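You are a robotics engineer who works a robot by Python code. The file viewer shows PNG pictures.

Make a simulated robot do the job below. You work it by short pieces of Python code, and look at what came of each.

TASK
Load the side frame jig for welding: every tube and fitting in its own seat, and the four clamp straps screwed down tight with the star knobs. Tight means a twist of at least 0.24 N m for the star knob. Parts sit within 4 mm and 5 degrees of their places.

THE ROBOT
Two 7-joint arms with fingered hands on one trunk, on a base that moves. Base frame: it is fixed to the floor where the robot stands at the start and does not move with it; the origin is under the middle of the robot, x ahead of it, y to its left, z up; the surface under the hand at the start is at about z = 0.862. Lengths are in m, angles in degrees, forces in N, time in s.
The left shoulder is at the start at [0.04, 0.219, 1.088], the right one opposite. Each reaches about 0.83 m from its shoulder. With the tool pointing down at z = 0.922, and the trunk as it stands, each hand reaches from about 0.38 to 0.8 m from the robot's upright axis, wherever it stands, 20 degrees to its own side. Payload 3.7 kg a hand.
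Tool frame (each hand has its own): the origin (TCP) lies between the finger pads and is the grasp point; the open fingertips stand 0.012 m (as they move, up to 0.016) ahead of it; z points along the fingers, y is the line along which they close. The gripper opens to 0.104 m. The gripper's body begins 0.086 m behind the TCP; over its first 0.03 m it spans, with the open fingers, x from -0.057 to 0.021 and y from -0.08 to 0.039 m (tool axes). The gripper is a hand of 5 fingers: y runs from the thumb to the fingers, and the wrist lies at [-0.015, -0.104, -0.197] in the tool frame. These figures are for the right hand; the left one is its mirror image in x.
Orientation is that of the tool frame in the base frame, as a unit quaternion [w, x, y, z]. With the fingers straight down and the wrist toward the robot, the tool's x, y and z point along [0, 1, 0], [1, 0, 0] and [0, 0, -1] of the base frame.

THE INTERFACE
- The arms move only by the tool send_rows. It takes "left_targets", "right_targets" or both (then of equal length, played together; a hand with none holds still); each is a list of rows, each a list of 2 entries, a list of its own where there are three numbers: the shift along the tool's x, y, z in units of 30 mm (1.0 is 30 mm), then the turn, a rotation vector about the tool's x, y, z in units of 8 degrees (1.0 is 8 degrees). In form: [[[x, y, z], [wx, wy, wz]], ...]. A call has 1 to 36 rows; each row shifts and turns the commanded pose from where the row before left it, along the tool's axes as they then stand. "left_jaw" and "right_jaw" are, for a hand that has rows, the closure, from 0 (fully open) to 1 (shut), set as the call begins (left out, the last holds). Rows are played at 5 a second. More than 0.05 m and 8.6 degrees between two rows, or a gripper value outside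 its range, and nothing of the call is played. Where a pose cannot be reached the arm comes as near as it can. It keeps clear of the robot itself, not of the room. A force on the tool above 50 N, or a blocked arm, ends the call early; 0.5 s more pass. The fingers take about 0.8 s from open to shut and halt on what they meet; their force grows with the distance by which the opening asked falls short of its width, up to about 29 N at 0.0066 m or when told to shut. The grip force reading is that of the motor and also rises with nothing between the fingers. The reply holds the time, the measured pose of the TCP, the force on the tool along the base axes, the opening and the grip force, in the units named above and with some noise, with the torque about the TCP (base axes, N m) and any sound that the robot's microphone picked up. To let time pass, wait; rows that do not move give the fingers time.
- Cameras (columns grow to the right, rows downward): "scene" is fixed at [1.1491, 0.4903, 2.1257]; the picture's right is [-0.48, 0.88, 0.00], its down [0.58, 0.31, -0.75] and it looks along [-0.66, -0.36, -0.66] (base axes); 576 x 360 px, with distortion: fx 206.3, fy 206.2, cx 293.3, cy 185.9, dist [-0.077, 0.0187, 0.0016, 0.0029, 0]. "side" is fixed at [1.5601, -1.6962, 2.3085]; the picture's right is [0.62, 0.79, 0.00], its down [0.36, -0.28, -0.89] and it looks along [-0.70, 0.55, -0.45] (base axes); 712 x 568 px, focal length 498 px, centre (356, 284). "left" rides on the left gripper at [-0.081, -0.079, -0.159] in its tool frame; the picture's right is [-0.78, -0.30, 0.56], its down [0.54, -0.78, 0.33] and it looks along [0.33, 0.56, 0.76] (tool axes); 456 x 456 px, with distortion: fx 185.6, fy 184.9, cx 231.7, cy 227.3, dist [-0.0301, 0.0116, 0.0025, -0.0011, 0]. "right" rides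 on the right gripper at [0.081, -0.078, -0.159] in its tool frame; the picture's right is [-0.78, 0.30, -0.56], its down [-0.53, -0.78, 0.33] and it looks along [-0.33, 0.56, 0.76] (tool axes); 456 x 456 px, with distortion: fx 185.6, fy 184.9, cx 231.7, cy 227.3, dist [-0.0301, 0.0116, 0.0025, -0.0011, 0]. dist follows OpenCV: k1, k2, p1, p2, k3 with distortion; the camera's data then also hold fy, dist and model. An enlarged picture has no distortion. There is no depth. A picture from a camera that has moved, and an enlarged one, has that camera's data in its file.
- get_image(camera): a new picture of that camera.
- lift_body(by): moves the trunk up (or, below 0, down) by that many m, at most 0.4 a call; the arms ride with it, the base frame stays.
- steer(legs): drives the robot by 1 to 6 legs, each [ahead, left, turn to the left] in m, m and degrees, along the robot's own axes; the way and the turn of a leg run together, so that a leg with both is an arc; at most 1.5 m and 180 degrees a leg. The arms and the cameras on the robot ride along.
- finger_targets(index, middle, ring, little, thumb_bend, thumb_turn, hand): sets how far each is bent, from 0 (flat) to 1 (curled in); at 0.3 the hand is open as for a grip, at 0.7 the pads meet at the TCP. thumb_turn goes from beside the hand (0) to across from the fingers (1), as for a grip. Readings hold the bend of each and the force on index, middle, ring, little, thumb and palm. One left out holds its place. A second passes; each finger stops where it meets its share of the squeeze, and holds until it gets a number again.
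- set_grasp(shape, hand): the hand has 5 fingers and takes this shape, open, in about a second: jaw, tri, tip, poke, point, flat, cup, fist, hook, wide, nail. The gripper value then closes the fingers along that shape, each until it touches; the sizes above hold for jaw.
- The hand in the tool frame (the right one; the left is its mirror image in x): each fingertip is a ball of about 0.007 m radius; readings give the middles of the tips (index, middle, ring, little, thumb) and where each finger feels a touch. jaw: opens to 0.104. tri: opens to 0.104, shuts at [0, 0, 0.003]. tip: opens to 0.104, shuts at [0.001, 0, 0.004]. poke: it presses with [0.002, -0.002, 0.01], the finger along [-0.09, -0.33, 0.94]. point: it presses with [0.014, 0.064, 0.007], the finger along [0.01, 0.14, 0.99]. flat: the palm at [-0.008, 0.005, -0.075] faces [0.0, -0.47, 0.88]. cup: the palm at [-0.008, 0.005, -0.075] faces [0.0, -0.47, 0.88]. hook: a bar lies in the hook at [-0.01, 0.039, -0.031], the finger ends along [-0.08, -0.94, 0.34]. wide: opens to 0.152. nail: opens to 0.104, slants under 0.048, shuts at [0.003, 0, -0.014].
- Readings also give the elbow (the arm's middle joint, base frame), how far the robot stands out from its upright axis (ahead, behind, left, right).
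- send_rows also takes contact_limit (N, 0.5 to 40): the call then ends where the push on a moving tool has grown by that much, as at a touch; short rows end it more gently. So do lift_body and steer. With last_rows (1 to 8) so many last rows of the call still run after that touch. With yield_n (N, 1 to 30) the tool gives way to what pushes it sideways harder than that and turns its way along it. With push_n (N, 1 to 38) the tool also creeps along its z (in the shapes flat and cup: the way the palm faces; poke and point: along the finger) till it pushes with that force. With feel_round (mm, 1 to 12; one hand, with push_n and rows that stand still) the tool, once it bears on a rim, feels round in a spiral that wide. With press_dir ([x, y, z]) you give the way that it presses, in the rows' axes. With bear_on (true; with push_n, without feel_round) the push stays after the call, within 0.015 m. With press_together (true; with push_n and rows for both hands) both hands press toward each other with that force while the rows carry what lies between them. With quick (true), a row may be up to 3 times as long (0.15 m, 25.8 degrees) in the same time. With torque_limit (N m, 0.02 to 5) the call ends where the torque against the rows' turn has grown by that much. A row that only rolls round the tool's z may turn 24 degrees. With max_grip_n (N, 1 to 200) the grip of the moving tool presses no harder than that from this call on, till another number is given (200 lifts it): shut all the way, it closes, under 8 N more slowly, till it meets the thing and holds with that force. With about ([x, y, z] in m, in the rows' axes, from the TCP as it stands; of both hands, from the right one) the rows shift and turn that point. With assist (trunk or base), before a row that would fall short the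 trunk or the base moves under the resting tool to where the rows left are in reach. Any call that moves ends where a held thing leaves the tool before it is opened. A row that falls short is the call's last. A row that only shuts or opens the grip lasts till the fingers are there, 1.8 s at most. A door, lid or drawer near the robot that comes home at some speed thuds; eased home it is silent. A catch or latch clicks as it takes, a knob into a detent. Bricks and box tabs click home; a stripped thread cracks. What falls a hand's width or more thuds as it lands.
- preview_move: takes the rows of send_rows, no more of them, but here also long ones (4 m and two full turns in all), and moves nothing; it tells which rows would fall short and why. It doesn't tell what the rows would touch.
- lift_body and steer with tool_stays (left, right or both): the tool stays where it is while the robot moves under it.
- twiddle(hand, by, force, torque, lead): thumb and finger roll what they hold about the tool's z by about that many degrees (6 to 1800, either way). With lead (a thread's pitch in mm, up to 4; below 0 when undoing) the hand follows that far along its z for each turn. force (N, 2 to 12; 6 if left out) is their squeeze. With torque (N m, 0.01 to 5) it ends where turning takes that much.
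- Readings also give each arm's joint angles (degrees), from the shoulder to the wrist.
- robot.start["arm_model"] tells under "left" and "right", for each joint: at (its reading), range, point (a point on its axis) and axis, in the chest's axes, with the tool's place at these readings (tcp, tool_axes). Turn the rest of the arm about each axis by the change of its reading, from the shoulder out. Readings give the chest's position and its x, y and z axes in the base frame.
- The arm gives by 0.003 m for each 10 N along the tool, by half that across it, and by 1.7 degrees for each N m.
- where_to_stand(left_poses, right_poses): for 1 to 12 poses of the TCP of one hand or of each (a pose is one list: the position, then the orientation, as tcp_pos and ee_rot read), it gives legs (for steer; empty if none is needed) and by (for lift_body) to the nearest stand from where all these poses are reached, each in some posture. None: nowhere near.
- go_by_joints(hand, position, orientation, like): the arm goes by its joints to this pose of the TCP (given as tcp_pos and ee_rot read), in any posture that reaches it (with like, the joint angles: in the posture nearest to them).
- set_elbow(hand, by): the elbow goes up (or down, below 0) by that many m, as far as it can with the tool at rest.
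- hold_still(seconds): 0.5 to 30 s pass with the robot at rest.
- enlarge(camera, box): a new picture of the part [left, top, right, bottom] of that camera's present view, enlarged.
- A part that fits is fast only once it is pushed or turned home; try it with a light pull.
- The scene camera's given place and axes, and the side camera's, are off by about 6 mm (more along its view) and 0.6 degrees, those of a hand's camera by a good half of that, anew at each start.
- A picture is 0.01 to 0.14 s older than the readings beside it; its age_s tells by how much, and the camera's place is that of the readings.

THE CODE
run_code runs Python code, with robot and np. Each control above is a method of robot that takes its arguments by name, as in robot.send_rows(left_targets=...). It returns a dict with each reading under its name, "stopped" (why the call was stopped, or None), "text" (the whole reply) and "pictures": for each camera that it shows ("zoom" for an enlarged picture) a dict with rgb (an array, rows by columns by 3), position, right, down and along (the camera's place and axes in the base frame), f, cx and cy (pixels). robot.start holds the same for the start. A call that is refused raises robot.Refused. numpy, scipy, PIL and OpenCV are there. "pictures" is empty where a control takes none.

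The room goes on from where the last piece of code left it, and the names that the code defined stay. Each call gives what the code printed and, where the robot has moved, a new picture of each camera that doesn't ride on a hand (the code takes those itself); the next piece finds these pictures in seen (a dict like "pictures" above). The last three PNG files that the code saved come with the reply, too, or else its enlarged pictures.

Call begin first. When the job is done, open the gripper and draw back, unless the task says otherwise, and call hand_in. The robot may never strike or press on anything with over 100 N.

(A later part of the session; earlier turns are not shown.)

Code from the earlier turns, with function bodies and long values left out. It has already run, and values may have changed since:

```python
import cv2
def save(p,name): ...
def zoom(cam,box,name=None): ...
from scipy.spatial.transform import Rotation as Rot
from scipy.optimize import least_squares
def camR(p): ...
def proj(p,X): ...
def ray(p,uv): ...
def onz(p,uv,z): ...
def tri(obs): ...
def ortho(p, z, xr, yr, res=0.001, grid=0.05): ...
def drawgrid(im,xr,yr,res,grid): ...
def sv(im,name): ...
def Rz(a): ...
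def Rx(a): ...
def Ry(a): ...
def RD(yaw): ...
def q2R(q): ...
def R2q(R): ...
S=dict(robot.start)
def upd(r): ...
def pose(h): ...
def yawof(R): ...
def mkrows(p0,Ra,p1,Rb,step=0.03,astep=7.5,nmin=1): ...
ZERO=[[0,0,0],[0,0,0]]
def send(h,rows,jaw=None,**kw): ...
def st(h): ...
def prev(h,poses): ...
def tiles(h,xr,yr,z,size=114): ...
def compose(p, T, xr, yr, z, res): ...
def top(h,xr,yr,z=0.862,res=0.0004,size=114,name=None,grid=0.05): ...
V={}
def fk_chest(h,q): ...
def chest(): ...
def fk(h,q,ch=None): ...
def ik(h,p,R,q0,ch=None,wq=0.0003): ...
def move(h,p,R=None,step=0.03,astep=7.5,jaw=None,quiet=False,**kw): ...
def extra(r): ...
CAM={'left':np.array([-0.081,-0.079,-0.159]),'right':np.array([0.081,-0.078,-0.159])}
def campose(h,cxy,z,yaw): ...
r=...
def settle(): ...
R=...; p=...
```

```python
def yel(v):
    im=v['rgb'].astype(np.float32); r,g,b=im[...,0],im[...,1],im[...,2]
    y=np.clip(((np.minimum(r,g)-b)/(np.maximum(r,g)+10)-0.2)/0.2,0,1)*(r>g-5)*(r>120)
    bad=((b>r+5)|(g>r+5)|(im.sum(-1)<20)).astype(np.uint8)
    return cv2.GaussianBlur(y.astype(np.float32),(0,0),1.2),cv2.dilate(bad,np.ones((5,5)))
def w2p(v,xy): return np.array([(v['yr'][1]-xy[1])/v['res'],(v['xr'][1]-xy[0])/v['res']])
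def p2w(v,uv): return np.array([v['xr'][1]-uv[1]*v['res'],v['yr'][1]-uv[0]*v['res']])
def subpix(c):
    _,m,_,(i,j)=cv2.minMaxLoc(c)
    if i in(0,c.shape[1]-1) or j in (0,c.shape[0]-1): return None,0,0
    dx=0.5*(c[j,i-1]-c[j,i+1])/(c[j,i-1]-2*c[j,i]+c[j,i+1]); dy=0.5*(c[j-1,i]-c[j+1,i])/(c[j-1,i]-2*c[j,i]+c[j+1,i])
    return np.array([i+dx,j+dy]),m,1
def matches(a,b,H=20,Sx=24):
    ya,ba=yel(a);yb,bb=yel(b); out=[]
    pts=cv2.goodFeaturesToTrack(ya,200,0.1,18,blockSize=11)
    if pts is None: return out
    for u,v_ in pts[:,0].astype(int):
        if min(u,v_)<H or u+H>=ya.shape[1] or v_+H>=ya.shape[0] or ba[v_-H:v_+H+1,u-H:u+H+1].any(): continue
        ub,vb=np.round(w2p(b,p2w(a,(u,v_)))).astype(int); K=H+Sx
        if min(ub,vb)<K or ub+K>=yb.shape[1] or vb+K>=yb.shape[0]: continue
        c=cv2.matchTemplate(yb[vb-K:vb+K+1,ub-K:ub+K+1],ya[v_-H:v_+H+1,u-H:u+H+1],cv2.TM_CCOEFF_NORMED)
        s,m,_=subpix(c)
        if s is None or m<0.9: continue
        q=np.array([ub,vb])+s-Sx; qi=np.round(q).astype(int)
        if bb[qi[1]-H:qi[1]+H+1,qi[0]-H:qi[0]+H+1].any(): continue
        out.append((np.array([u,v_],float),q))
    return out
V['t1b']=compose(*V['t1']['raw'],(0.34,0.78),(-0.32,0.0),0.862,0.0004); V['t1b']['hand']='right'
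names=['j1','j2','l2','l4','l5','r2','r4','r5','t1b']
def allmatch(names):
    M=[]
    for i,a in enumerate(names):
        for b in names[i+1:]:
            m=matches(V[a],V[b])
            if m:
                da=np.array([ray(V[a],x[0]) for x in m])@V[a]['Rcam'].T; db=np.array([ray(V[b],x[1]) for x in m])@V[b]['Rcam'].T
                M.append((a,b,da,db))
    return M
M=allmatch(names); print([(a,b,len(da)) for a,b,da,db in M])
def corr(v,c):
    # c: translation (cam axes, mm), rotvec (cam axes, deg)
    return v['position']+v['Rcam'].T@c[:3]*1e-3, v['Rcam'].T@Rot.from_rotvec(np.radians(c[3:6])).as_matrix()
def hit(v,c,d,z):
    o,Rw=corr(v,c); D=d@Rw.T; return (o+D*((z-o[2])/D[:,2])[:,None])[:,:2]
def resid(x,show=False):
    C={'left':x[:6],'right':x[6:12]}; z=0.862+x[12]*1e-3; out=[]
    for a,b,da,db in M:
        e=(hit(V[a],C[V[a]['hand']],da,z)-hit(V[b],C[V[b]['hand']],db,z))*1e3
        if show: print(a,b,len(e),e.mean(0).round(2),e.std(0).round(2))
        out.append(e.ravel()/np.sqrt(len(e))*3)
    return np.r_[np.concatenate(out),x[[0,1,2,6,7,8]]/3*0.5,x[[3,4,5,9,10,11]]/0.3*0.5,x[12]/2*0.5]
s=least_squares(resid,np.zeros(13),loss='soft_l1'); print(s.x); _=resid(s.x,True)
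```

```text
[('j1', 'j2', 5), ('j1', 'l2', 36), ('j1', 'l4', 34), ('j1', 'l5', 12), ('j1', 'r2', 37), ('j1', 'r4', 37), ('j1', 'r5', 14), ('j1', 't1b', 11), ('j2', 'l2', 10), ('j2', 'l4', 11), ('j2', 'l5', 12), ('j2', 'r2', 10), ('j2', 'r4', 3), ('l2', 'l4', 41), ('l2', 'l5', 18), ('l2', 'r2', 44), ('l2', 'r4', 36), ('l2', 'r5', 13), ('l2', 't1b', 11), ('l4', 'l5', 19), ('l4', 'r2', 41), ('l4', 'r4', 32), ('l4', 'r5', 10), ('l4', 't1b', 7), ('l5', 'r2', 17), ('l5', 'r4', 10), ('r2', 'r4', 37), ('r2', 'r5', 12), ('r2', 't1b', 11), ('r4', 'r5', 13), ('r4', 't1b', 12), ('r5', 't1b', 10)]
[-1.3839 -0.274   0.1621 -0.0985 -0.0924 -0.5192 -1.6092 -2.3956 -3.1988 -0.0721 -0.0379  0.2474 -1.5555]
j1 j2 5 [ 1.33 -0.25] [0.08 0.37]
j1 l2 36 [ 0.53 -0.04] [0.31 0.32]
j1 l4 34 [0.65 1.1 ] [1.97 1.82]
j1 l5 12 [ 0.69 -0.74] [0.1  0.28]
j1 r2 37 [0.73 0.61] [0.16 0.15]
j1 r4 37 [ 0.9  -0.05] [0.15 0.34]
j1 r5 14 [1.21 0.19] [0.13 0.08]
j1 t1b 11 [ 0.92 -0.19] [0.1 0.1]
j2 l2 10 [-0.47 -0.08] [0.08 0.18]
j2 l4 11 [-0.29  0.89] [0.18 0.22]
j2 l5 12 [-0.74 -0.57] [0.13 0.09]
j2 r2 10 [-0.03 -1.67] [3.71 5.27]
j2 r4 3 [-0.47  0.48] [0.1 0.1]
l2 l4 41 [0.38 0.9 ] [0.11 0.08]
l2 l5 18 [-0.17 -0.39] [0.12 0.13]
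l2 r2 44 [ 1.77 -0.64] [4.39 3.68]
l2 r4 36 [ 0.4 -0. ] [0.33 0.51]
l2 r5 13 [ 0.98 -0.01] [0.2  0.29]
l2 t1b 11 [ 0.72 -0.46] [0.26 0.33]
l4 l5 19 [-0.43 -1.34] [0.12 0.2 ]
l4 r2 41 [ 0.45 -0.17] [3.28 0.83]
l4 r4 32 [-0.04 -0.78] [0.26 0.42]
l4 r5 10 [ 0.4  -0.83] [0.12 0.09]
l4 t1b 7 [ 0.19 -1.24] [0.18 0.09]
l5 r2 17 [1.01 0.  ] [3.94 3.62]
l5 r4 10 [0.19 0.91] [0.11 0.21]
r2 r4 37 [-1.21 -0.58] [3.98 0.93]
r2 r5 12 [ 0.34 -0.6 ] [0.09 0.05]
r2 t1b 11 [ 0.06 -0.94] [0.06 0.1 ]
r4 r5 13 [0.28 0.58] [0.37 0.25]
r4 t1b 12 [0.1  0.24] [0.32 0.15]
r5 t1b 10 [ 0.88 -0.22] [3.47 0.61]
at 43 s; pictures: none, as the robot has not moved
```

```python
def prune(M,x,th=2.5):
    C={'left':x[:6],'right':x[6:12]}; z=0.862+x[12]*1e-3; M2=[]
    for a,b,da,db in M:
        e=(hit(V[a],C[V[a]['hand']],da,z)-hit(V[b],C[V[b]['hand']],db,z))*1e3
        k=np.linalg.norm(e-np.median(e,0),axis=1)<1.2
        if k.sum()>=2: M2.append((a,b,da[k],db[k]))
    return M2
M=prune(M,s.x)
def resid2(x,show=False):
    C={'left':x[:6],'right':x[6:12]}; z=0.862+x[12]*1e-3; out=[]; D=x[13:].reshape(-1,6)
    cc={n:C[V[n]['hand']]+D[i] for i,n in enumerate(names)}
    for a,b,da,db in M:
        e=(hit(V[a],cc[a],da,z)-hit(V[b],cc[b],db,z))*1e3
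        if show: print(a,b,len(e),e.mean(0).round(2),e.std(0).round(2))
        out.append(e.ravel()/0.15)
    return np.r_[np.concatenate(out),x[[0,1,2,6,7,8]]/2.5,x[[3,4,5,9,10,11]]/0.3,x[12]/1.5,(D[:,:3]/0.5).ravel(),(D[:,3:]/0.07).ravel()]
s2=least_squares(resid2,np.r_[s.x,np.zeros(6*len(names))]); print(s2.x[:13]); print(s2.x[13:].reshape(-1,6)); print(np.std(s2.fun))
cov=np.linalg.inv(s2.jac.T@s2.jac); print(np.sqrt(np.diag(cov))[:13])
```

```text
[-0.73   -0.588   0.4932 -0.0051 -0.0863 -0.3123 -0.5204 -2.0799 -3.2983  0.0121 -0.1799  0.1993 -1.1867]
[[ 0.1687  0.5391 -0.3211 -0.0449 -0.0461  0.0655]
 [ 0.2373 -0.4544  0.3707  0.0929 -0.0059  0.0321]
 [ 0.0197  0.2066 -0.2963  0.0309 -0.0212 -0.0143]
 [-0.9262  0.009   0.1328 -0.0905 -0.0139 -0.0316]
 [ 0.64    0.2153 -0.1875 -0.0337  0.0364 -0.0033]
 [-0.8998 -0.6414  0.2092 -0.0019  0.0443 -0.0458]
 [ 1.1553 -0.1984 -0.8803 -0.0376 -0.0329 -0.0137]
 [-0.623  -0.0859  0.5465  0.0381 -0.006   0.0473]
 [ 0.1781  0.3034  0.3138  0.047   0.0309 -0.0425]]
0.3800240890185852
[0.8236 0.5983 0.9651 0.0794 0.0599 0.0878 0.8005 0.5846 0.9806 0.073  0.0574 0.089  1.1741]
at 43 s; pictures: none, as the robot has not moved
```

```python
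CC={'left':s2.x[:6].copy(),'right':s2.x[6:12].copy()}; ZP=0.862+s2.x[12]*1e-3
for i,n in enumerate(names): V[n]['dc']=s2.x[13:].reshape(-1,6)[i]
FR={'o':np.array([0,0,0.]),'yaw':0.}
def J2B(p): return FR['o']+np.asarray(p,float)@Rz(FR['yaw']).T
def B2J(p): return (np.asarray(p,float)-FR['o'])@Rz(FR['yaw'])
def jraw(v):
    c=CC[v['hand']]+v.get('dc',np.zeros(6)); o,Rw=corr(v,c)
    o=B2J(o); Rw=Rz(FR['yaw']).T@Rw
    f=lambda q: dict(q,position=o,right=Rw[:,0],down=Rw[:,1],along=Rw[:,2])
    return f(v['raw'][0]),[f(q) for q in v['raw'][1]]
def jview(v,xr,yr,z=0,res=0.0004):
    w=compose(*jraw(v),xr,yr,z,res); w['hand']=v['hand']; return w
def master(xr,yr,z,res,names):
    Y=[];I=[]
    for n in names:
        w=jview(V[n],xr,yr,z,res); y,b=yel(w); y[b>0]=np.nan; Y.append(y)
    import warnings
    with warnings.catch_warnings():
        warnings.simplefilter('ignore'); Y=np.nanmedian(np.array(Y),0)
    return Y,w
Y,w=master((0.34,0.80),(-0.32,0.34),ZP,0.0004,names)
Yn=np.nan_to_num(Y)
vv,uu=np.nonzero(Yn>0.3); PW=np.stack([w['xr'][1]-vv*w['res'],w['yr'][1]-uu*w['res']],1); ww=Yn[vv,uu]
best=[]
for th in np.arange(-5,-2,0.02):
    Q=PW@Rz(th)[:2,:2]
    h1=np.histogram(Q[:,0],bins=np.arange(0.3,0.85,0.0002),weights=ww)[0];h2=np.histogram(Q[:,1],bins=np.arange(-0.35,0.4,0.0002),weights=ww)[0]
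    from scipy.ndimage import gaussian_filter1d as gf
    best.append(((gf(h1,2)**2).sum(),(gf(h2,2)**2).sum(),th))
best=np.array(best); print(best[best[:,0].argmax(),2],best[best[:,1].argmax(),2]); TH=best[best[:,:2].sum(1).argmax(),2]
Q=PW@Rz(TH)[:2,:2]
from scipy.signal import find_peaks
for k,(lo,hi) in enumerate(((0.3,0.85),(-0.35,0.4))):
    b=np.arange(lo,hi,0.0001); h=gf(np.histogram(Q[:,k],bins=b,weights=ww)[0],6)
    pk,_=find_peaks(h,prominence=3); print(k,[(round(b[i]+0.00005,4),int(h[i])) for i in pk])
sv(Yn*255,'a.png')
```

```text
-3.7000000000000277 -3.7000000000000277
0 [(np.float64(0.3819), 6), (np.float64(0.4139), 18), (np.float64(0.4425), 25), (np.float64(0.4517), 219), (np.float64(0.4758), 224), (np.float64(0.5288), 53), (np.float64(0.564), 64), (np.float64(0.5691), 66), (np.float64(0.5747), 74), (np.float64(0.5788), 46), (np.float64(0.5905), 16), (np.float64(0.6518), 199), (np.float64(0.6759), 202), (np.float64(0.7041), 14), (np.float64(0.7435), 12)]
1 [(np.float64(-0.2278), 75), (np.float64(-0.2038), 79), (np.float64(-0.1608), 28), (np.float64(-0.1558), 132), (np.float64(-0.1316), 135), (np.float64(-0.127), 37), (np.float64(-0.0871), 30), (np.float64(-0.06), 25), (np.float64(-0.0481), 13), (np.float64(-0.0425), 11), (np.float64(-0.034), 9), (np.float64(-0.0249), 11), (np.float64(-0.0011), 15), (np.float64(0.005), 15), (np.float64(0.0163), 15), (np.float64(0.0284), 12), (np.float64(0.0376), 14), (np.float64(0.0456), 15), (np.float64(0.0583), 15), (np.float64(0.0771), 15), (np.float64(0.0835), 13), (np.float64(0.0918), 15), (np.float64(0.0975), 13), (np.float64(0.1041), 9), (np.float64(0.1347), 78), (np.float64(0.1585), 79), (np.float64(0.163), 25), (np.float64(0.19), 21), (np.float64(0.2393), 144), (np.float64(0.2637), 130)]
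at 43 s; pictures: a.png
```

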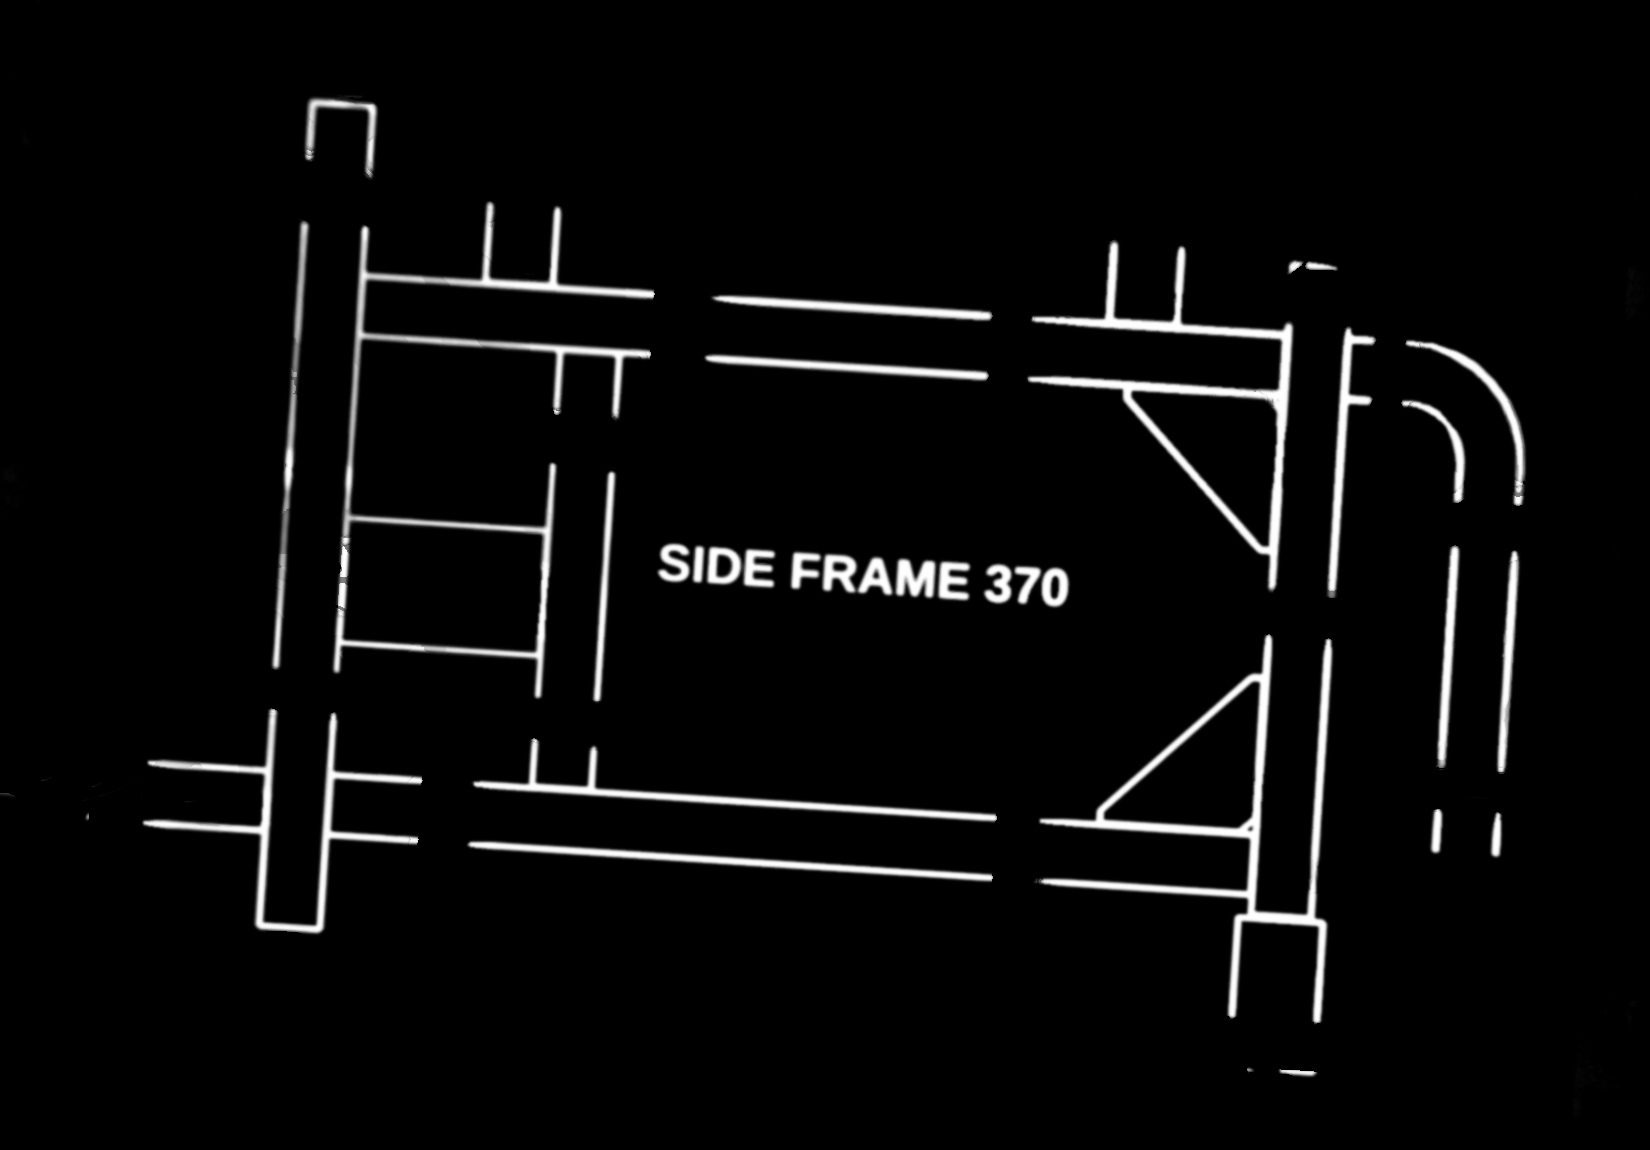

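```python
FR['yaw']=-3.70; FR['o']=Rz(-3.7)@np.array([0.4638,0.2515,0])+[0,0,ZP]; print(FR)
MY,MW=master((-0.12,0.33),(-0.52,0.12),0,0.0004,names)
def show(w,name,grid=0.02,scale=1):
    im=w['rgb'].copy(); 
    if grid: drawgrid(im,w['xr'],w['yr'],w['res'],grid)
    sv(im,name)
wf2=jview(V['f2'],(-0.10,0.38),(0.08,0.40),0,0.0004); show(wf2,'a.png',0.05); print(wf2['position'])
wf1=jview(V['f1'],(-0.10,0.38),(0.08,0.40),0,0.0004); show(wf1,'b.png',0.05); print(wf1['position'])
```

```text
{'o': array([0.4791, 0.221 , 0.8608]), 'yaw': -3.7}
[0.0101 0.1973 0.3192]
[0.082  0.2383 0.3501]
at 43 s; pictures: a.png, b.png
```

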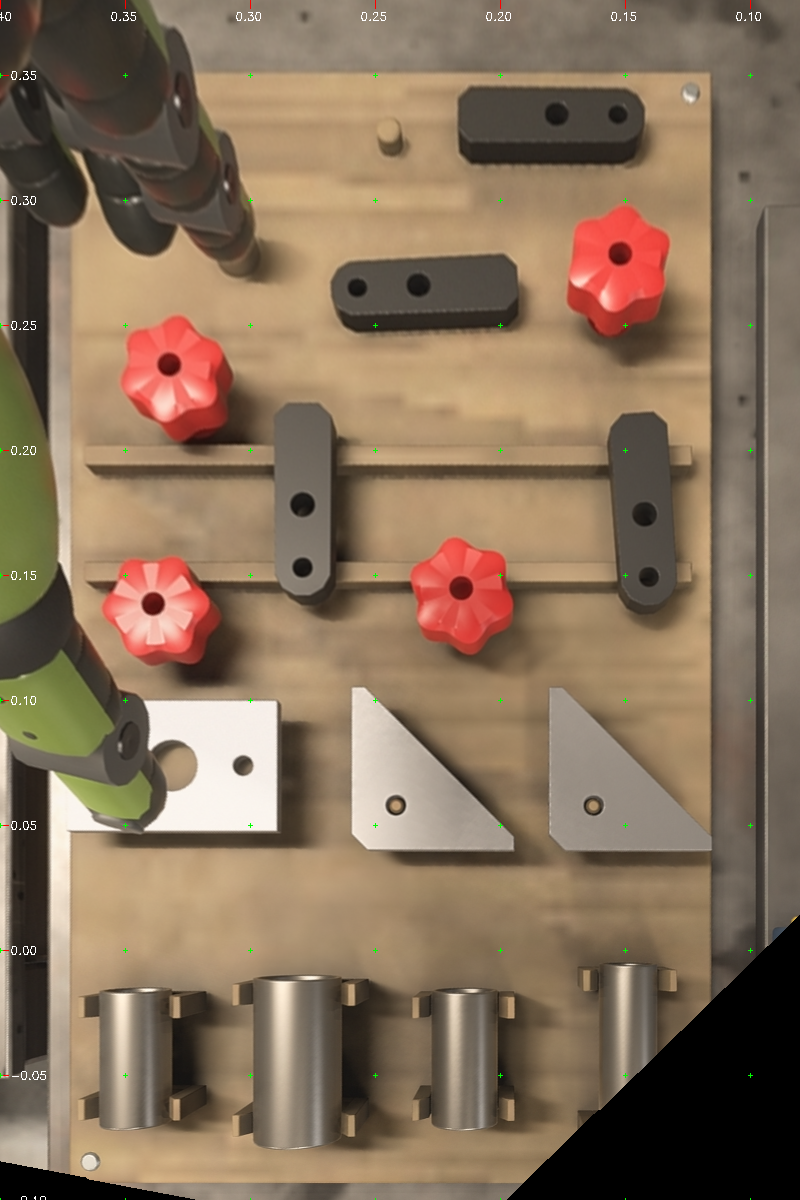

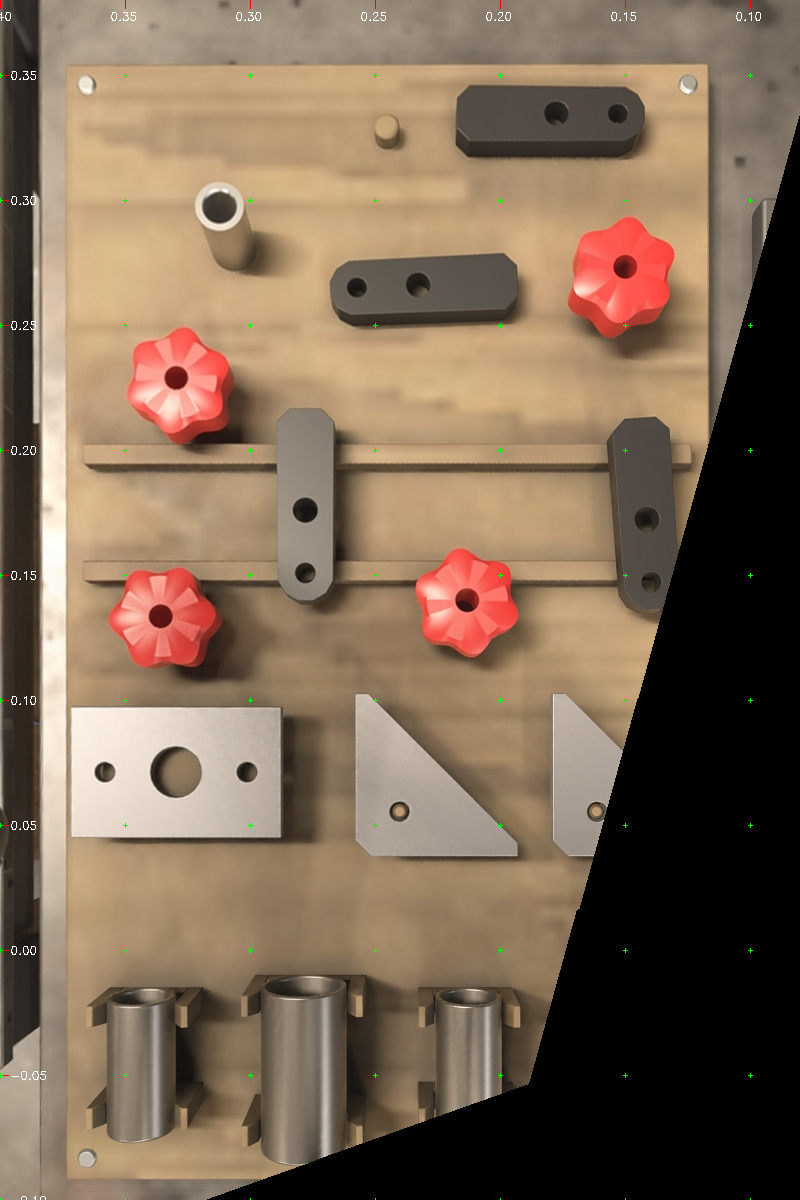

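```python
def RJ(yaw): return RD(yaw+FR['yaw'])
def grab(h,xr,yr,z=0,size=152):
    # tiles for a region given in jig coordinates
    c=J2B([[x,y,z] for x in xr for y in yr])
    p,T=tiles(h,(c[:,0].min(),c[:,0].max()),(c[:,1].min(),c[:,1].max()),c[0,2],size)
    allp=[p]+T
    return dict(raw=(p,T),position=np.mean([q['position'] for q in allp],0),Rcam=Rot.from_matrix([camR(q) for q in allp]).mean().as_matrix(),hand=h,tcp=pose(h))
for nm,c,z,yaw in (('f3',(0.22,0.15),1.0,35),('f4',(-0.02,0.22),0.99,30)):
    p,R=campose('left',J2B([*c,0]),z,yaw)
    t=prev('left',[(p,R)]).split('\n')[0]; print(nm,p,t)
    if 'every row' not in t: continue
    move('left',p,R); settle(); st('left')
    V[nm]=grab('left',(-0.10,0.38),(0.08,0.40))
    w=jview(V[nm],(-0.10,0.38),(0.08,0.40),0,0.0004); show(w,nm+'.png',0.05); globals()['w'+nm]=w; print(w['position'])
```

```text
f3 [0.7265 0.4682 1.    ] left hand would fall short: row 2 (row 2: the arm is stretched; short by 0.024 m and 7.0 degrees; no clear posture reaches the last pose from here; it does with the base 0.1 m ahead and 0.0 to the left; it does with the tool turned by [17.0, -25.0, 0.0] degrees about the base axes; with assist the robot looks for a place from which the rows are in reach)
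f4 [0.5012 0.5515 0.99  ] every row is in reach
left t=44.8 p [0.5017 0.5535 0.9894] yaw 30.0 z [ 0.005  0.004 -1.   ] F [1.0, -0.2, 0.1] T [0.0, 0.0, 0.0] open 0.1038 grip 0.0 ff [0.0, 0.0, 0.0, 0.0, 0.0, 0.0] stop: None
[-0.0193  0.2226  0.2874]
at 45 s; pictures: scene, side, f4.png
```

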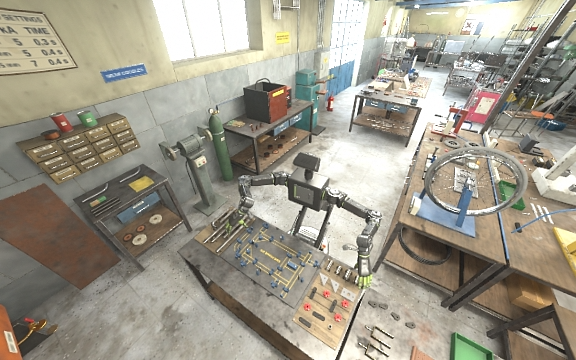

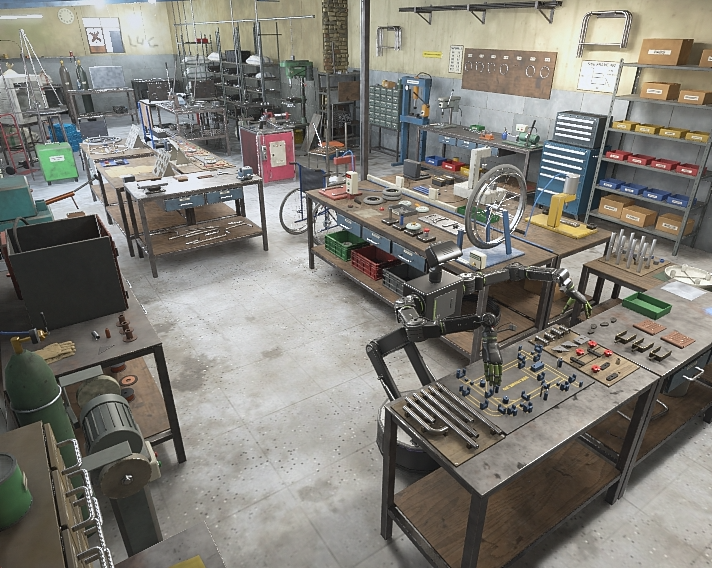

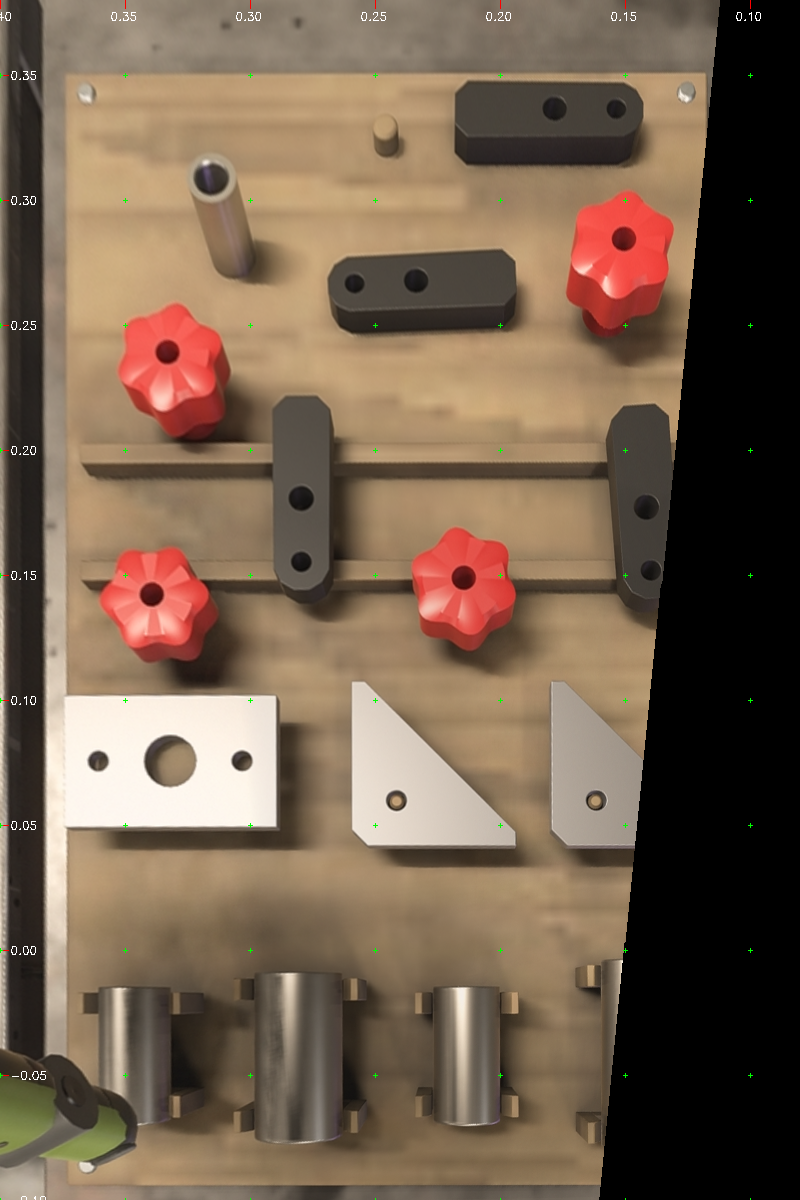

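```python
def T3(ws,uvs,name=''):
    X,r=tri([(w,np.array(uv,float)) for w,uv in zip(ws,uvs) if uv is not None]); print('%-10s'%name,(X*1e3).round(1),'res',(r*1e3).round(1)); return X
F={}
for nm,uvs in dict(corner=[(708,65),(711,72),(706,73)],cornerL=[(66,65),None,(66,74)],As=[(556,113),(556,114),(554,108)],Ah=[(617.5,113.5),(618,114),(616,108.5)],
 Bs=[(418,285),(418,285),(416,280)],Bh=[(356,287),(357,287),(354,283)],Cs=[(305,510),(302,504),(301,498)],Ch=[(305,572),(302,567),(301,561.5)],
 Ds=[(646.5,519),(644,514),(646,507)],Dh=[(650.5,582),(648.5,576.5),(650.5,570)],K1=[(625,266),(620,253),(623.5,238.5)],K2=[(176,377),(169.5,364),(167,351.5)],
 K3=[(160.5,616),(153,603.5),(151.5,594)],K4=[(467,600),(461,588),(463.5,577.5)],bush=[(219,206),None,(211.5,177)],P1=[(104.5,772),None,(98,761)],P2=[(246.5,772),(243,765.5),(242,761)],
 G1=[(400,811),(396,805),(396,800.5)],G2=[(597,811),(593.5,805),(595.5,800.5)]).items():
    F[nm]=T3([wf1,wf2,wf4],uvs,nm)
for nm,c,z,yaw in (('t2',(0.50,-0.42),1.06,-10),('t3',(0.42,-0.40),1.03,70)):
    p,R=campose('right',c,z,yaw)
    t=prev('right',[(p,R)]).split('\n')[0]; print(nm,p,t)
    if 'every row' not in t: continue
    move('right',p,R); settle(); st('right')
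    V[nm]=grab('right',(-0.12,0.34),(-0.82,-0.42))
    w=jview(V[nm],(-0.12,0.34),(-0.82,-0.42),0,0.0004); show(w,nm+'.png',0.05); globals()['w'+nm]=w; print(w['position'])
```

```text
corner     [359.7 114.3  -7.4] res [0.1 0.8 0.8]
cornerL    [359.3 376.7  -6.9] res [0.5 0.5]
As         [332.6 178.2   2.7] res [0.2 0.9 0.8]
Ah         [332.6 153.7   2.7] res [0.1 0.8 0.8]
Bs         [264.2 232.9   3.2] res [0.2 0.7 0.7]
Bh         [264.  257.5   2.3] res [0.  0.8 0.7]
Cs         [173.1 276.9  10.7] res [0.1 0.5 0.6]
Ch         [149.2 277.1   9.8] res [0.2 0.5 0.6]
Ds         [169.5 144.4  10.6] res [0.1 0.5 0.4]
Dh         [145.1 142.8  11. ] res [0.1 0.5 0.4]
K1         [262.2 155.3  20.6] res [0.2 0.7 0.7]
K2         [220.6 324.4  20.3] res [0.1 0.8 0.9]
K3         [130.5 330.2  20.8] res [0.2 0.6 0.7]
K4         [136.5 214.8  20.8] res [0.1 0.5 0.5]
bush       [283.9 308.   22.2] res [0.3 0.3]
P1         [ 71.5 354.2  12.9] res [0.4 0.4]
P2         [ 71.6 299.4  11.8] res [0.1 0.4 0.5]
G1         [ 56.4 240.2  11.8] res [0.3 0.3 0.6]
G2         [ 56.4 164.   11.7] res [0.2 0.2 0.3]
t2 [ 0.5627 -0.5133  1.06  ] every row is in reach
right t=47.8 p [ 0.567  -0.5165  1.0615] yaw -10.1 z [-0.006 -0.005 -1.   ] F [0.1, -0.2, -1.0] T [0.02, -0.02, 0.0] open 0.1039 grip 0.0 ff [0.1, 0.0, 0.1, 0.0, 0.1, 0.0] stop: None
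[ 0.0658 -0.6369  0.3607]
t3 [ 0.5228 -0.3544  1.03  ] every row is in reach
right t=50.9 p [ 0.5204 -0.352   1.0301] yaw 70.3 z [-0.002  0.002 -1.   ] F [0.1, -0.1, -0.8] T [0.03, 0.02, 0.01] open 0.1039 grip 0.1 ff [0.1, 0.0, 0.1, 0.1, 0.0, 0.0] stop: None
[-0.0235 -0.6219  0.3281]
at 51 s; pictures: scene, side, t2.png, t3.png
```

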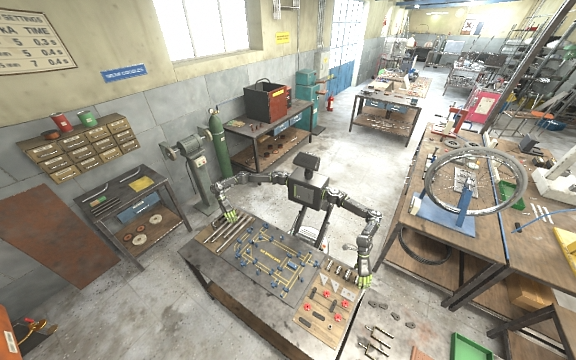

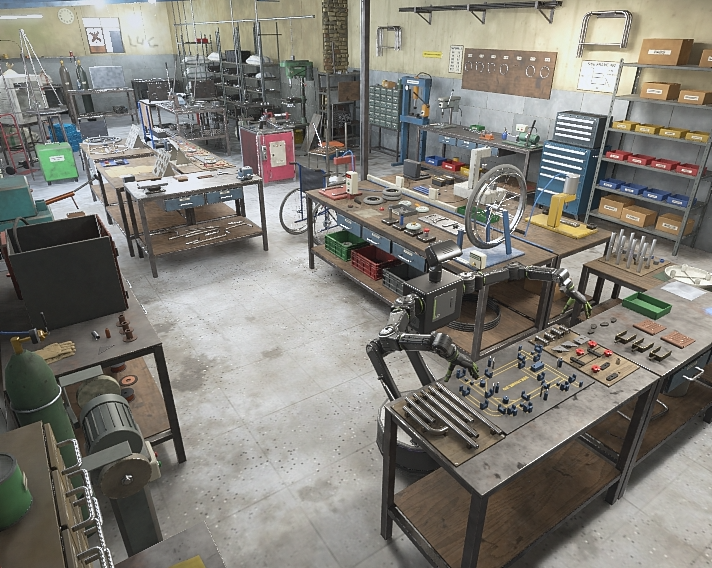

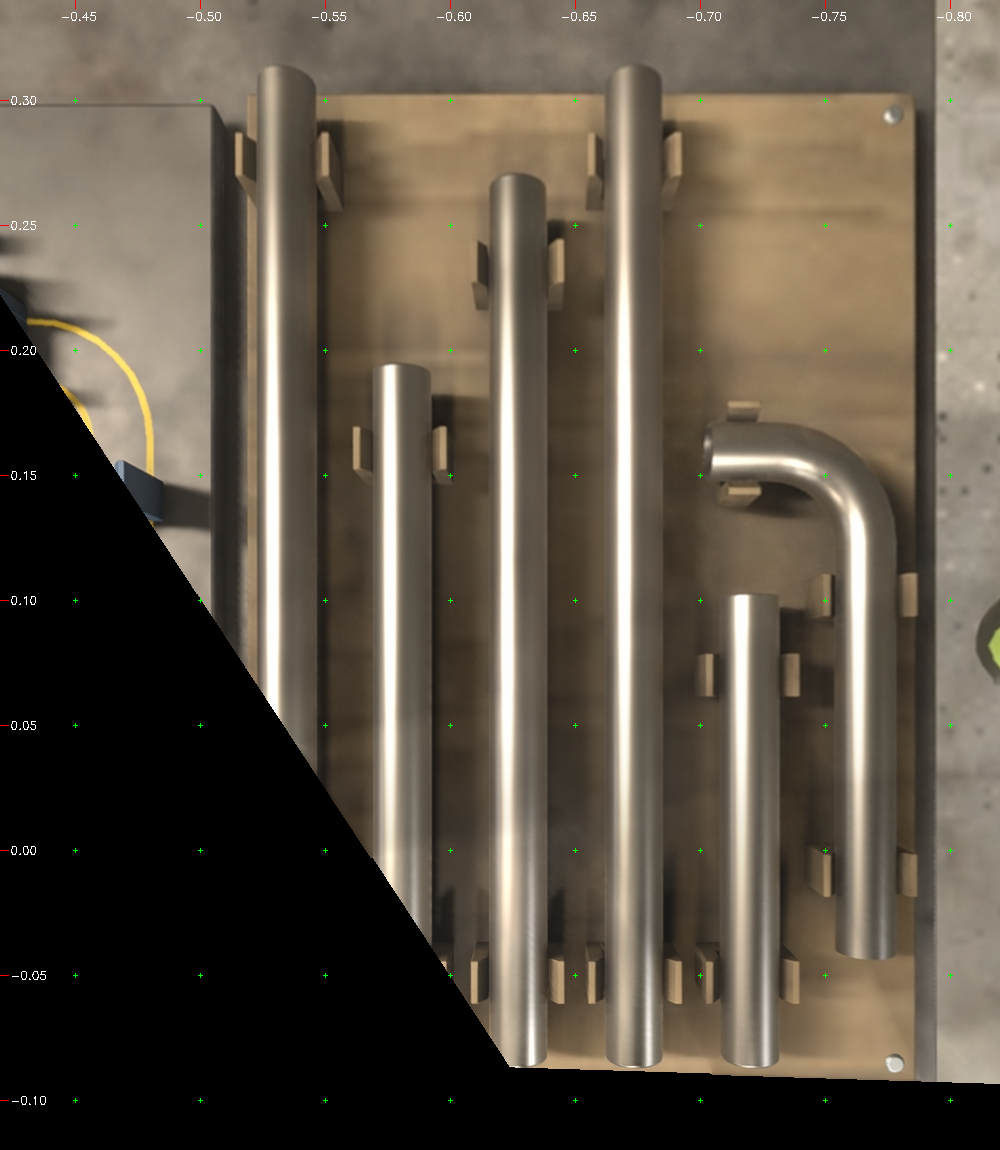

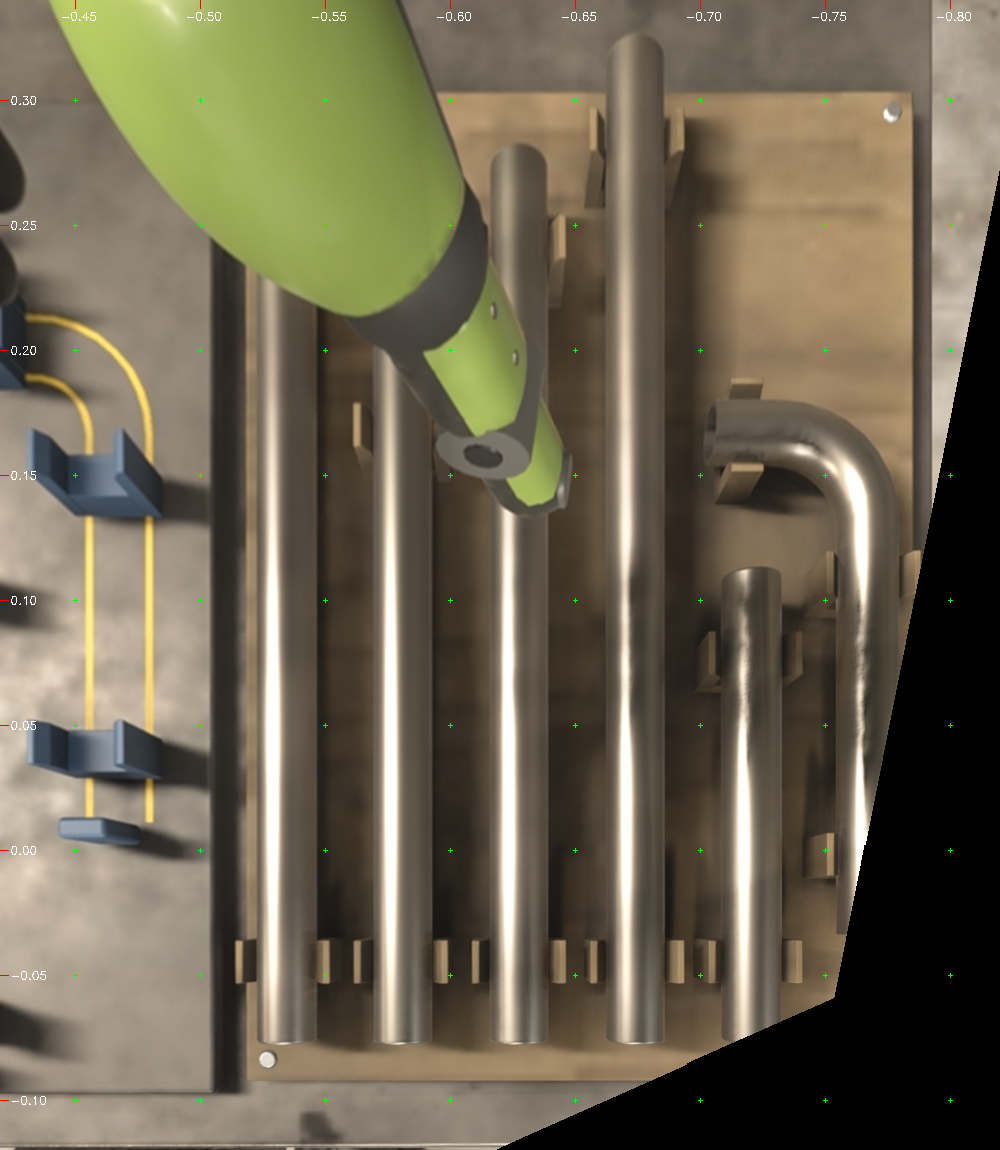

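```python
def oldray(n,uv):
    v=V[n]; d=v['Rcam']@ray(v,np.array(uv,float)); o,Rw=corr(v,CC[v['hand']]+v.get('dc',0))
    return B2J(o),Rz(FR['yaw']).T@Rw@d
def TO(name,**obs):
    A=np.zeros((3,3));b=np.zeros(3);L=[oldray(n,uv) for n,uv in obs.items()]
    for o,d in L:
        M_=np.eye(3)-np.outer(d,d);A+=M_;b+=M_@o
    X=np.linalg.solve(A,b); print('%-12s'%name,(X*1e3).round(1),'res',np.array([np.linalg.norm(np.cross(X-o,d))*1e3 for o,d in L]).round(1)); return X
G={}
G['studT']=TO('studT',j1=(363,127),j2=(991,196),l2=(827,173),l4=(819,151),r2=(569,110),r4=(547,77))
G['heelT']=TO('heelT',j1=(371,73),j2=(981,140),l2=(826,119),l4=(820,100),r2=(579,56),r4=(561,33))
G['studL']=TO('studL',j2=(273,412),l2=(91,390),l5=(123,416))
G['heelL']=TO('heelL',j2=(208,414),l2=(38,396),l5=(66,417))
G['studR']=TO('studR',j1=(822,542),l2=(1293,599),r2=(1039,533),r4=(1020,505),r5=(1005,580))
G['heelR']=TO('heelR',j1=(744,539),l2=(1204,597),r2=(959,532),r4=(945,510),r5=(934,574))
G['pinGT']=TO('pinGT',j1=(801,356),l2=(1245,412),l4=(1247,405),r2=(1021,348),r4=(1013,339),r5=(1006,381))
G['pinGB']=TO('pinGB',j1=(777,743),l2=(1218,804),r2=(996,738),r4=(987,730),r5=(982,769))
G['pinP1']=TO('pinP1',j2=(424,582),l2=(285,570),l5=(302,582),r2=(67,511))
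G['pinP2']=TO('pinP2',j2=(572,593),l2=(436,580),l4=(431,573),l5=(451,593),r2=(216,521))
TO('plateblk',j2=(587,561),l2=(462,551),l4=(462,547),l5=(474,561),r2=(252,492))
TO('plateblk2',j2=(409,549),l2=(282,539),l5=(293,548),r2=(76,481))
TO('gusTop',j1=(780,373),l2=(1213,431),r2=(1001,367),r4=(995,363),r5=(992,395))
TO('heelTopR',j1=(730,543),r2=(948,538),r4=(938,525),r5=(933,571),l2=(1176,602))
TO('smallblk',j1=(686,232),l2=(1110,288),l4=(1115,286),r4=(903,227),r5=(904,247))
TO('seatfloor',j1=(549,249),r2=(769,240),r4=(765,234),r5=(765,264),l4=(977,300))
TO('seatwall',j1=(554,214),r2=(771,204),r4=(762,195),r5=(758,236),l4=(995,258))
for nm,uvs in dict(t4far=[(635,65),(636,33)],t4near=[(635,1067),(636,1044)],t3far=[(517,173),(519,143)],t5far=[(755,594),(757,567)],screw=[(894,114),(892,112)]).items(): T3([wt2,wt3],uvs,nm)
wt1=jview(V['t1'],(-0.12,0.34),(-0.82,-0.42),0,0.0004); show(wt1,'a.png',0.05); print(wt1['position'])
```

```text
studT        [ 228.4 -205.    61. ] res [0.2 0.2 0.5 0.2 0.1 0.4]
heelT        [ 251.8 -205.    52.9] res [0.5 0.2 0.5 0.2 0.2 0.3]
studL        [140.3  28.   61.6] res [0.1 0.1 0.1]
heelL        [140.2  51.7  53. ] res [0.3 0.4 0.1]
studR        [ 100.1 -367.    60.1] res [0.4 0.1 0.6 0.1 0.6]
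heelR        [ 100.2 -343.5   51.8] res [0.  0.  0.1 0.1 0.2]
pinGT        [ 170.6 -365.8   34. ] res [0.3 0.2 0.2 0.1 0.4 0.3]
pinGB        [  29.3 -365.9   33.7] res [0.2 0.2 0.2 0.2 0.1]
pinP1        [ 90.1 -25.6  34.4] res [0.2 0.2 0.4 0.2]
pinP2        [ 90.  -79.4  34. ] res [0.5 0.3 0.2 0.1 0.2]
plateblk     [102.7 -85.9  24.6] res [0.3 0.1 0.4 0.3 0.4]
plateblk2    [102.7 -18.8  24. ] res [0.1 0.1 0.2 0.1]
gusTop       [ 166.9 -361.7   24.5] res [0.4 0.2 0.1 0.2 0.6]
heelTopR     [ 100.2 -343.1   37.8] res [0.3 0.3 0.2 0.3 0.1]
smallblk     [ 222.8 -324.9   14.9] res [0.2 0.3 0.1 0.5 0.4]
seatfloor    [ 211.7 -272.3   19.2] res [0.7 0.3 1.8 0.6 1.1]
seatwall     [ 217.4 -272.4   33.3] res [0.  0.1 0.1 0.2 0.2]
t4far      [ 291.3 -669.8   33.1] res [0.8 0.8]
t4near     [ -72.2 -669.7   34. ] res [0.8 0.8]
t3far      [ 252.4 -627.4   32.5] res [0.3 0.3]
t5far      [  99.2 -713.3   33.5] res [0.8 0.8]
screw      [ 293.  -776.2    2.2] res [0.5 0.5]
[ 0.0114 -0.4432  0.3694]
at 51 s; pictures: a.png
```

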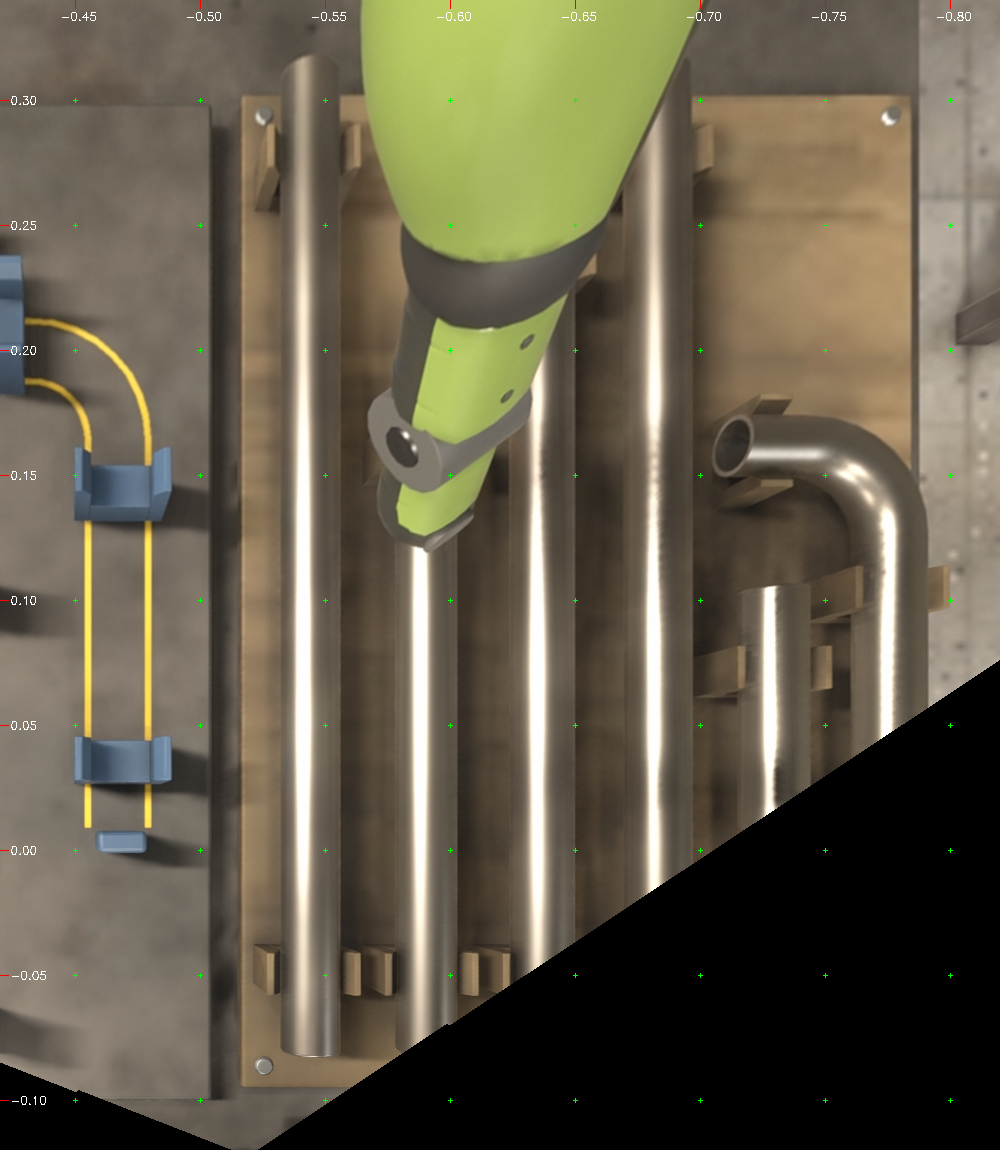

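```python
def tips(h): return (np.array(S[h+'_fingertips'])*1e3).round(1).tolist()
def zoomat(cam,P,half=60):
    p=seen[cam] if cam in ('side','scene') else robot.get_image(camera=cam)['pictures'][cam]
    uv=proj(p,P); H,W=p['rgb'].shape[:2]; hh=half*H/W
    c=[np.clip(uv[0],half,W-half),np.clip(uv[1],hh,H-hh)]
    return zoom(cam,[int(c[0]-half),int(c[1]-hh),int(c[0]+half),int(c[1]+hh)])
ims=[]
move('right',[0.55,-0.36,1.05],RD(35))
for shp in ('jaw','tri','tip','nail'):
    upd(robot.set_grasp(shape=shp,hand='right'))
    for j in (0,0.5,0.7,0.8):
        send('right',[ZERO],j); print(shp,j,S['right_opening'],tips('right'),S['right_bend'])
        if j==0.7: ims.append(zoomat('side',pose('right')[0]+[0,0,0.05],50)['rgb'][:,100:612])
sv(np.vstack([np.hstack(ims[:2]),np.hstack(ims[2:])]),'a.png')
```

```text
jaw 0 0.1039 [[5.7, 58.7, 2.2], [-11.4, 59.5, 4.2], [-27.9, 59.3, -0.3], [-43.4, 56.7, -19.7], [-0.1, -59.1, 2.2]] [0.3, 0.3, 0.3, 0.3, 0.3, 0.97]
jaw 0.5 0.0485 [[6.3, 31.1, 3.5], [-11.8, 33.2, 4.4], [-27.2, 34.3, -0.1], [-41.9, 35.6, -11.9], [0.3, -30.6, 3.6]] [0.52, 0.5, 0.5, 0.5, 0.52, 1.0]
jaw 0.7 0.0305 [[6.0, 22.6, 4.0], [-11.3, 21.8, 4.3], [-26.8, 22.9, 0.9], [-42.6, 25.1, -11.6], [0.1, -22.2, 2.4]] [0.59, 0.59, 0.58, 0.58, 0.58, 1.0]
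jaw 0.8 0.0213 [[6.2, 17.1, 4.1], [-10.4, 18.2, 4.4], [-27.1, 17.6, 0.4], [-43.5, 19.8, -11.6], [0.1, -18.5, 2.8]] [0.62, 0.62, 0.62, 0.62, 0.62, 1.0]
tri 0 0.0979 [[8.5, 57.9, 2.6], [-8.7, 58.6, 4.1], [-25.0, -6.9, -54.8], [-36.6, -8.8, -61.6], [0.5, -59.5, 1.4]] [0.3, 0.3, 0.95, 0.96, 0.34, 0.97]
tri 0.5 0.0499 [[8.1, 33.3, 3.7], [-7.5, 33.4, 3.5], [-24.3, -7.2, -56.3], [-37.0, -8.2, -62.3], [-0.1, -32.6, 3.6]] [0.5, 0.51, 0.95, 0.96, 0.51, 1.0]
tri 0.7 0.0278 [[8.3, 19.4, 4.4], [-8.4, 19.5, 3.1], [-24.5, -6.9, -57.0], [-35.9, -7.7, -62.8], [0.1, -17.2, 1.4]] [0.61, 0.61, 0.96, 0.97, 0.6, 1.0]
tri 0.8 0.0205 [[8.9, 17.2, 4.1], [-8.7, 18.5, 3.0], [-25.9, -7.3, -54.3], [-36.4, -8.0, -62.2], [0.9, -17.3, 2.2]] [0.62, 0.62, 0.95, 0.96, 0.62, 1.0]
tip 0 0.098 [[0.6, 58.7, 2.2], [-8.2, -3.4, -47.2], [-25.9, -7.3, -54.3], [-36.4, -8.0, -62.2], [-0.2, -59.1, 2.1]] [0.3, 0.93, 0.95, 0.96, 0.34, 0.98]
tip 0.5 0.0511 [[0.5, 32.9, 4.4], [-9.0, -4.0, -47.0], [-25.9, -7.3, -54.3], [-36.4, -8.0, -62.2], [-0.1, -33.8, 3.6]] [0.5, 0.93, 0.95, 0.96, 0.5, 1.0]
tip 0.7 0.0284 [[-0.5, 21.0, 4.1], [-9.0, -4.0, -47.0], [-25.9, -7.3, -54.3], [-36.4, -8.0, -62.2], [0.4, -22.0, 3.0]] [0.59, 0.93, 0.95, 0.96, 0.59, 1.0]
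tip 0.8 0.0204 [[1.3, 16.9, 3.6], [-9.0, -4.0, -47.0], [-24.5, -7.3, -56.1], [-36.4, -8.0, -62.2], [-1.2, -18.0, 3.4]] [0.62, 0.93, 0.95, 0.96, 0.62, 1.0]
nail 0 0.1039 [[-0.4, 58.2, 2.2], [-9.0, -4.0, -47.0], [-24.5, -7.3, -56.1], [-36.4, -8.0, -62.2], [-0.6, -60.2, 1.9]] [0.3, 0.93, 0.95, 0.96, 0.3, 0.97]
nail 0.5 0.0526 [[0.9, 32.3, -11.4], [-9.0, -4.0, -47.0], [-25.1, -7.7, -55.0], [-36.4, -8.0, -62.2], [0.8, -33.9, -11.9]] [0.57, 0.93, 0.95, 0.96, 0.38, 1.0]
nail 0.7 0.031 [[1.6, 21.9, -13.9], [-9.0, -4.0, -47.0], [-25.1, -7.7, -55.0], [-36.4, -8.0, -62.2], [1.7, -23.2, -15.3]] [0.7, 0.93, 0.95, 0.96, 0.5, 1.0]
nail 0.8 0.0177 [[2.6, 13.0, -15.5], [-9.1, -3.4, -48.9], [-24.6, -7.5, -57.3], [-36.2, -7.5, -62.1], [3.2, -14.8, -16.6]] [0.74, 0.94, 0.96, 0.97, 0.5, 1.0]
at 74 s; pictures: scene, side, a.png
```

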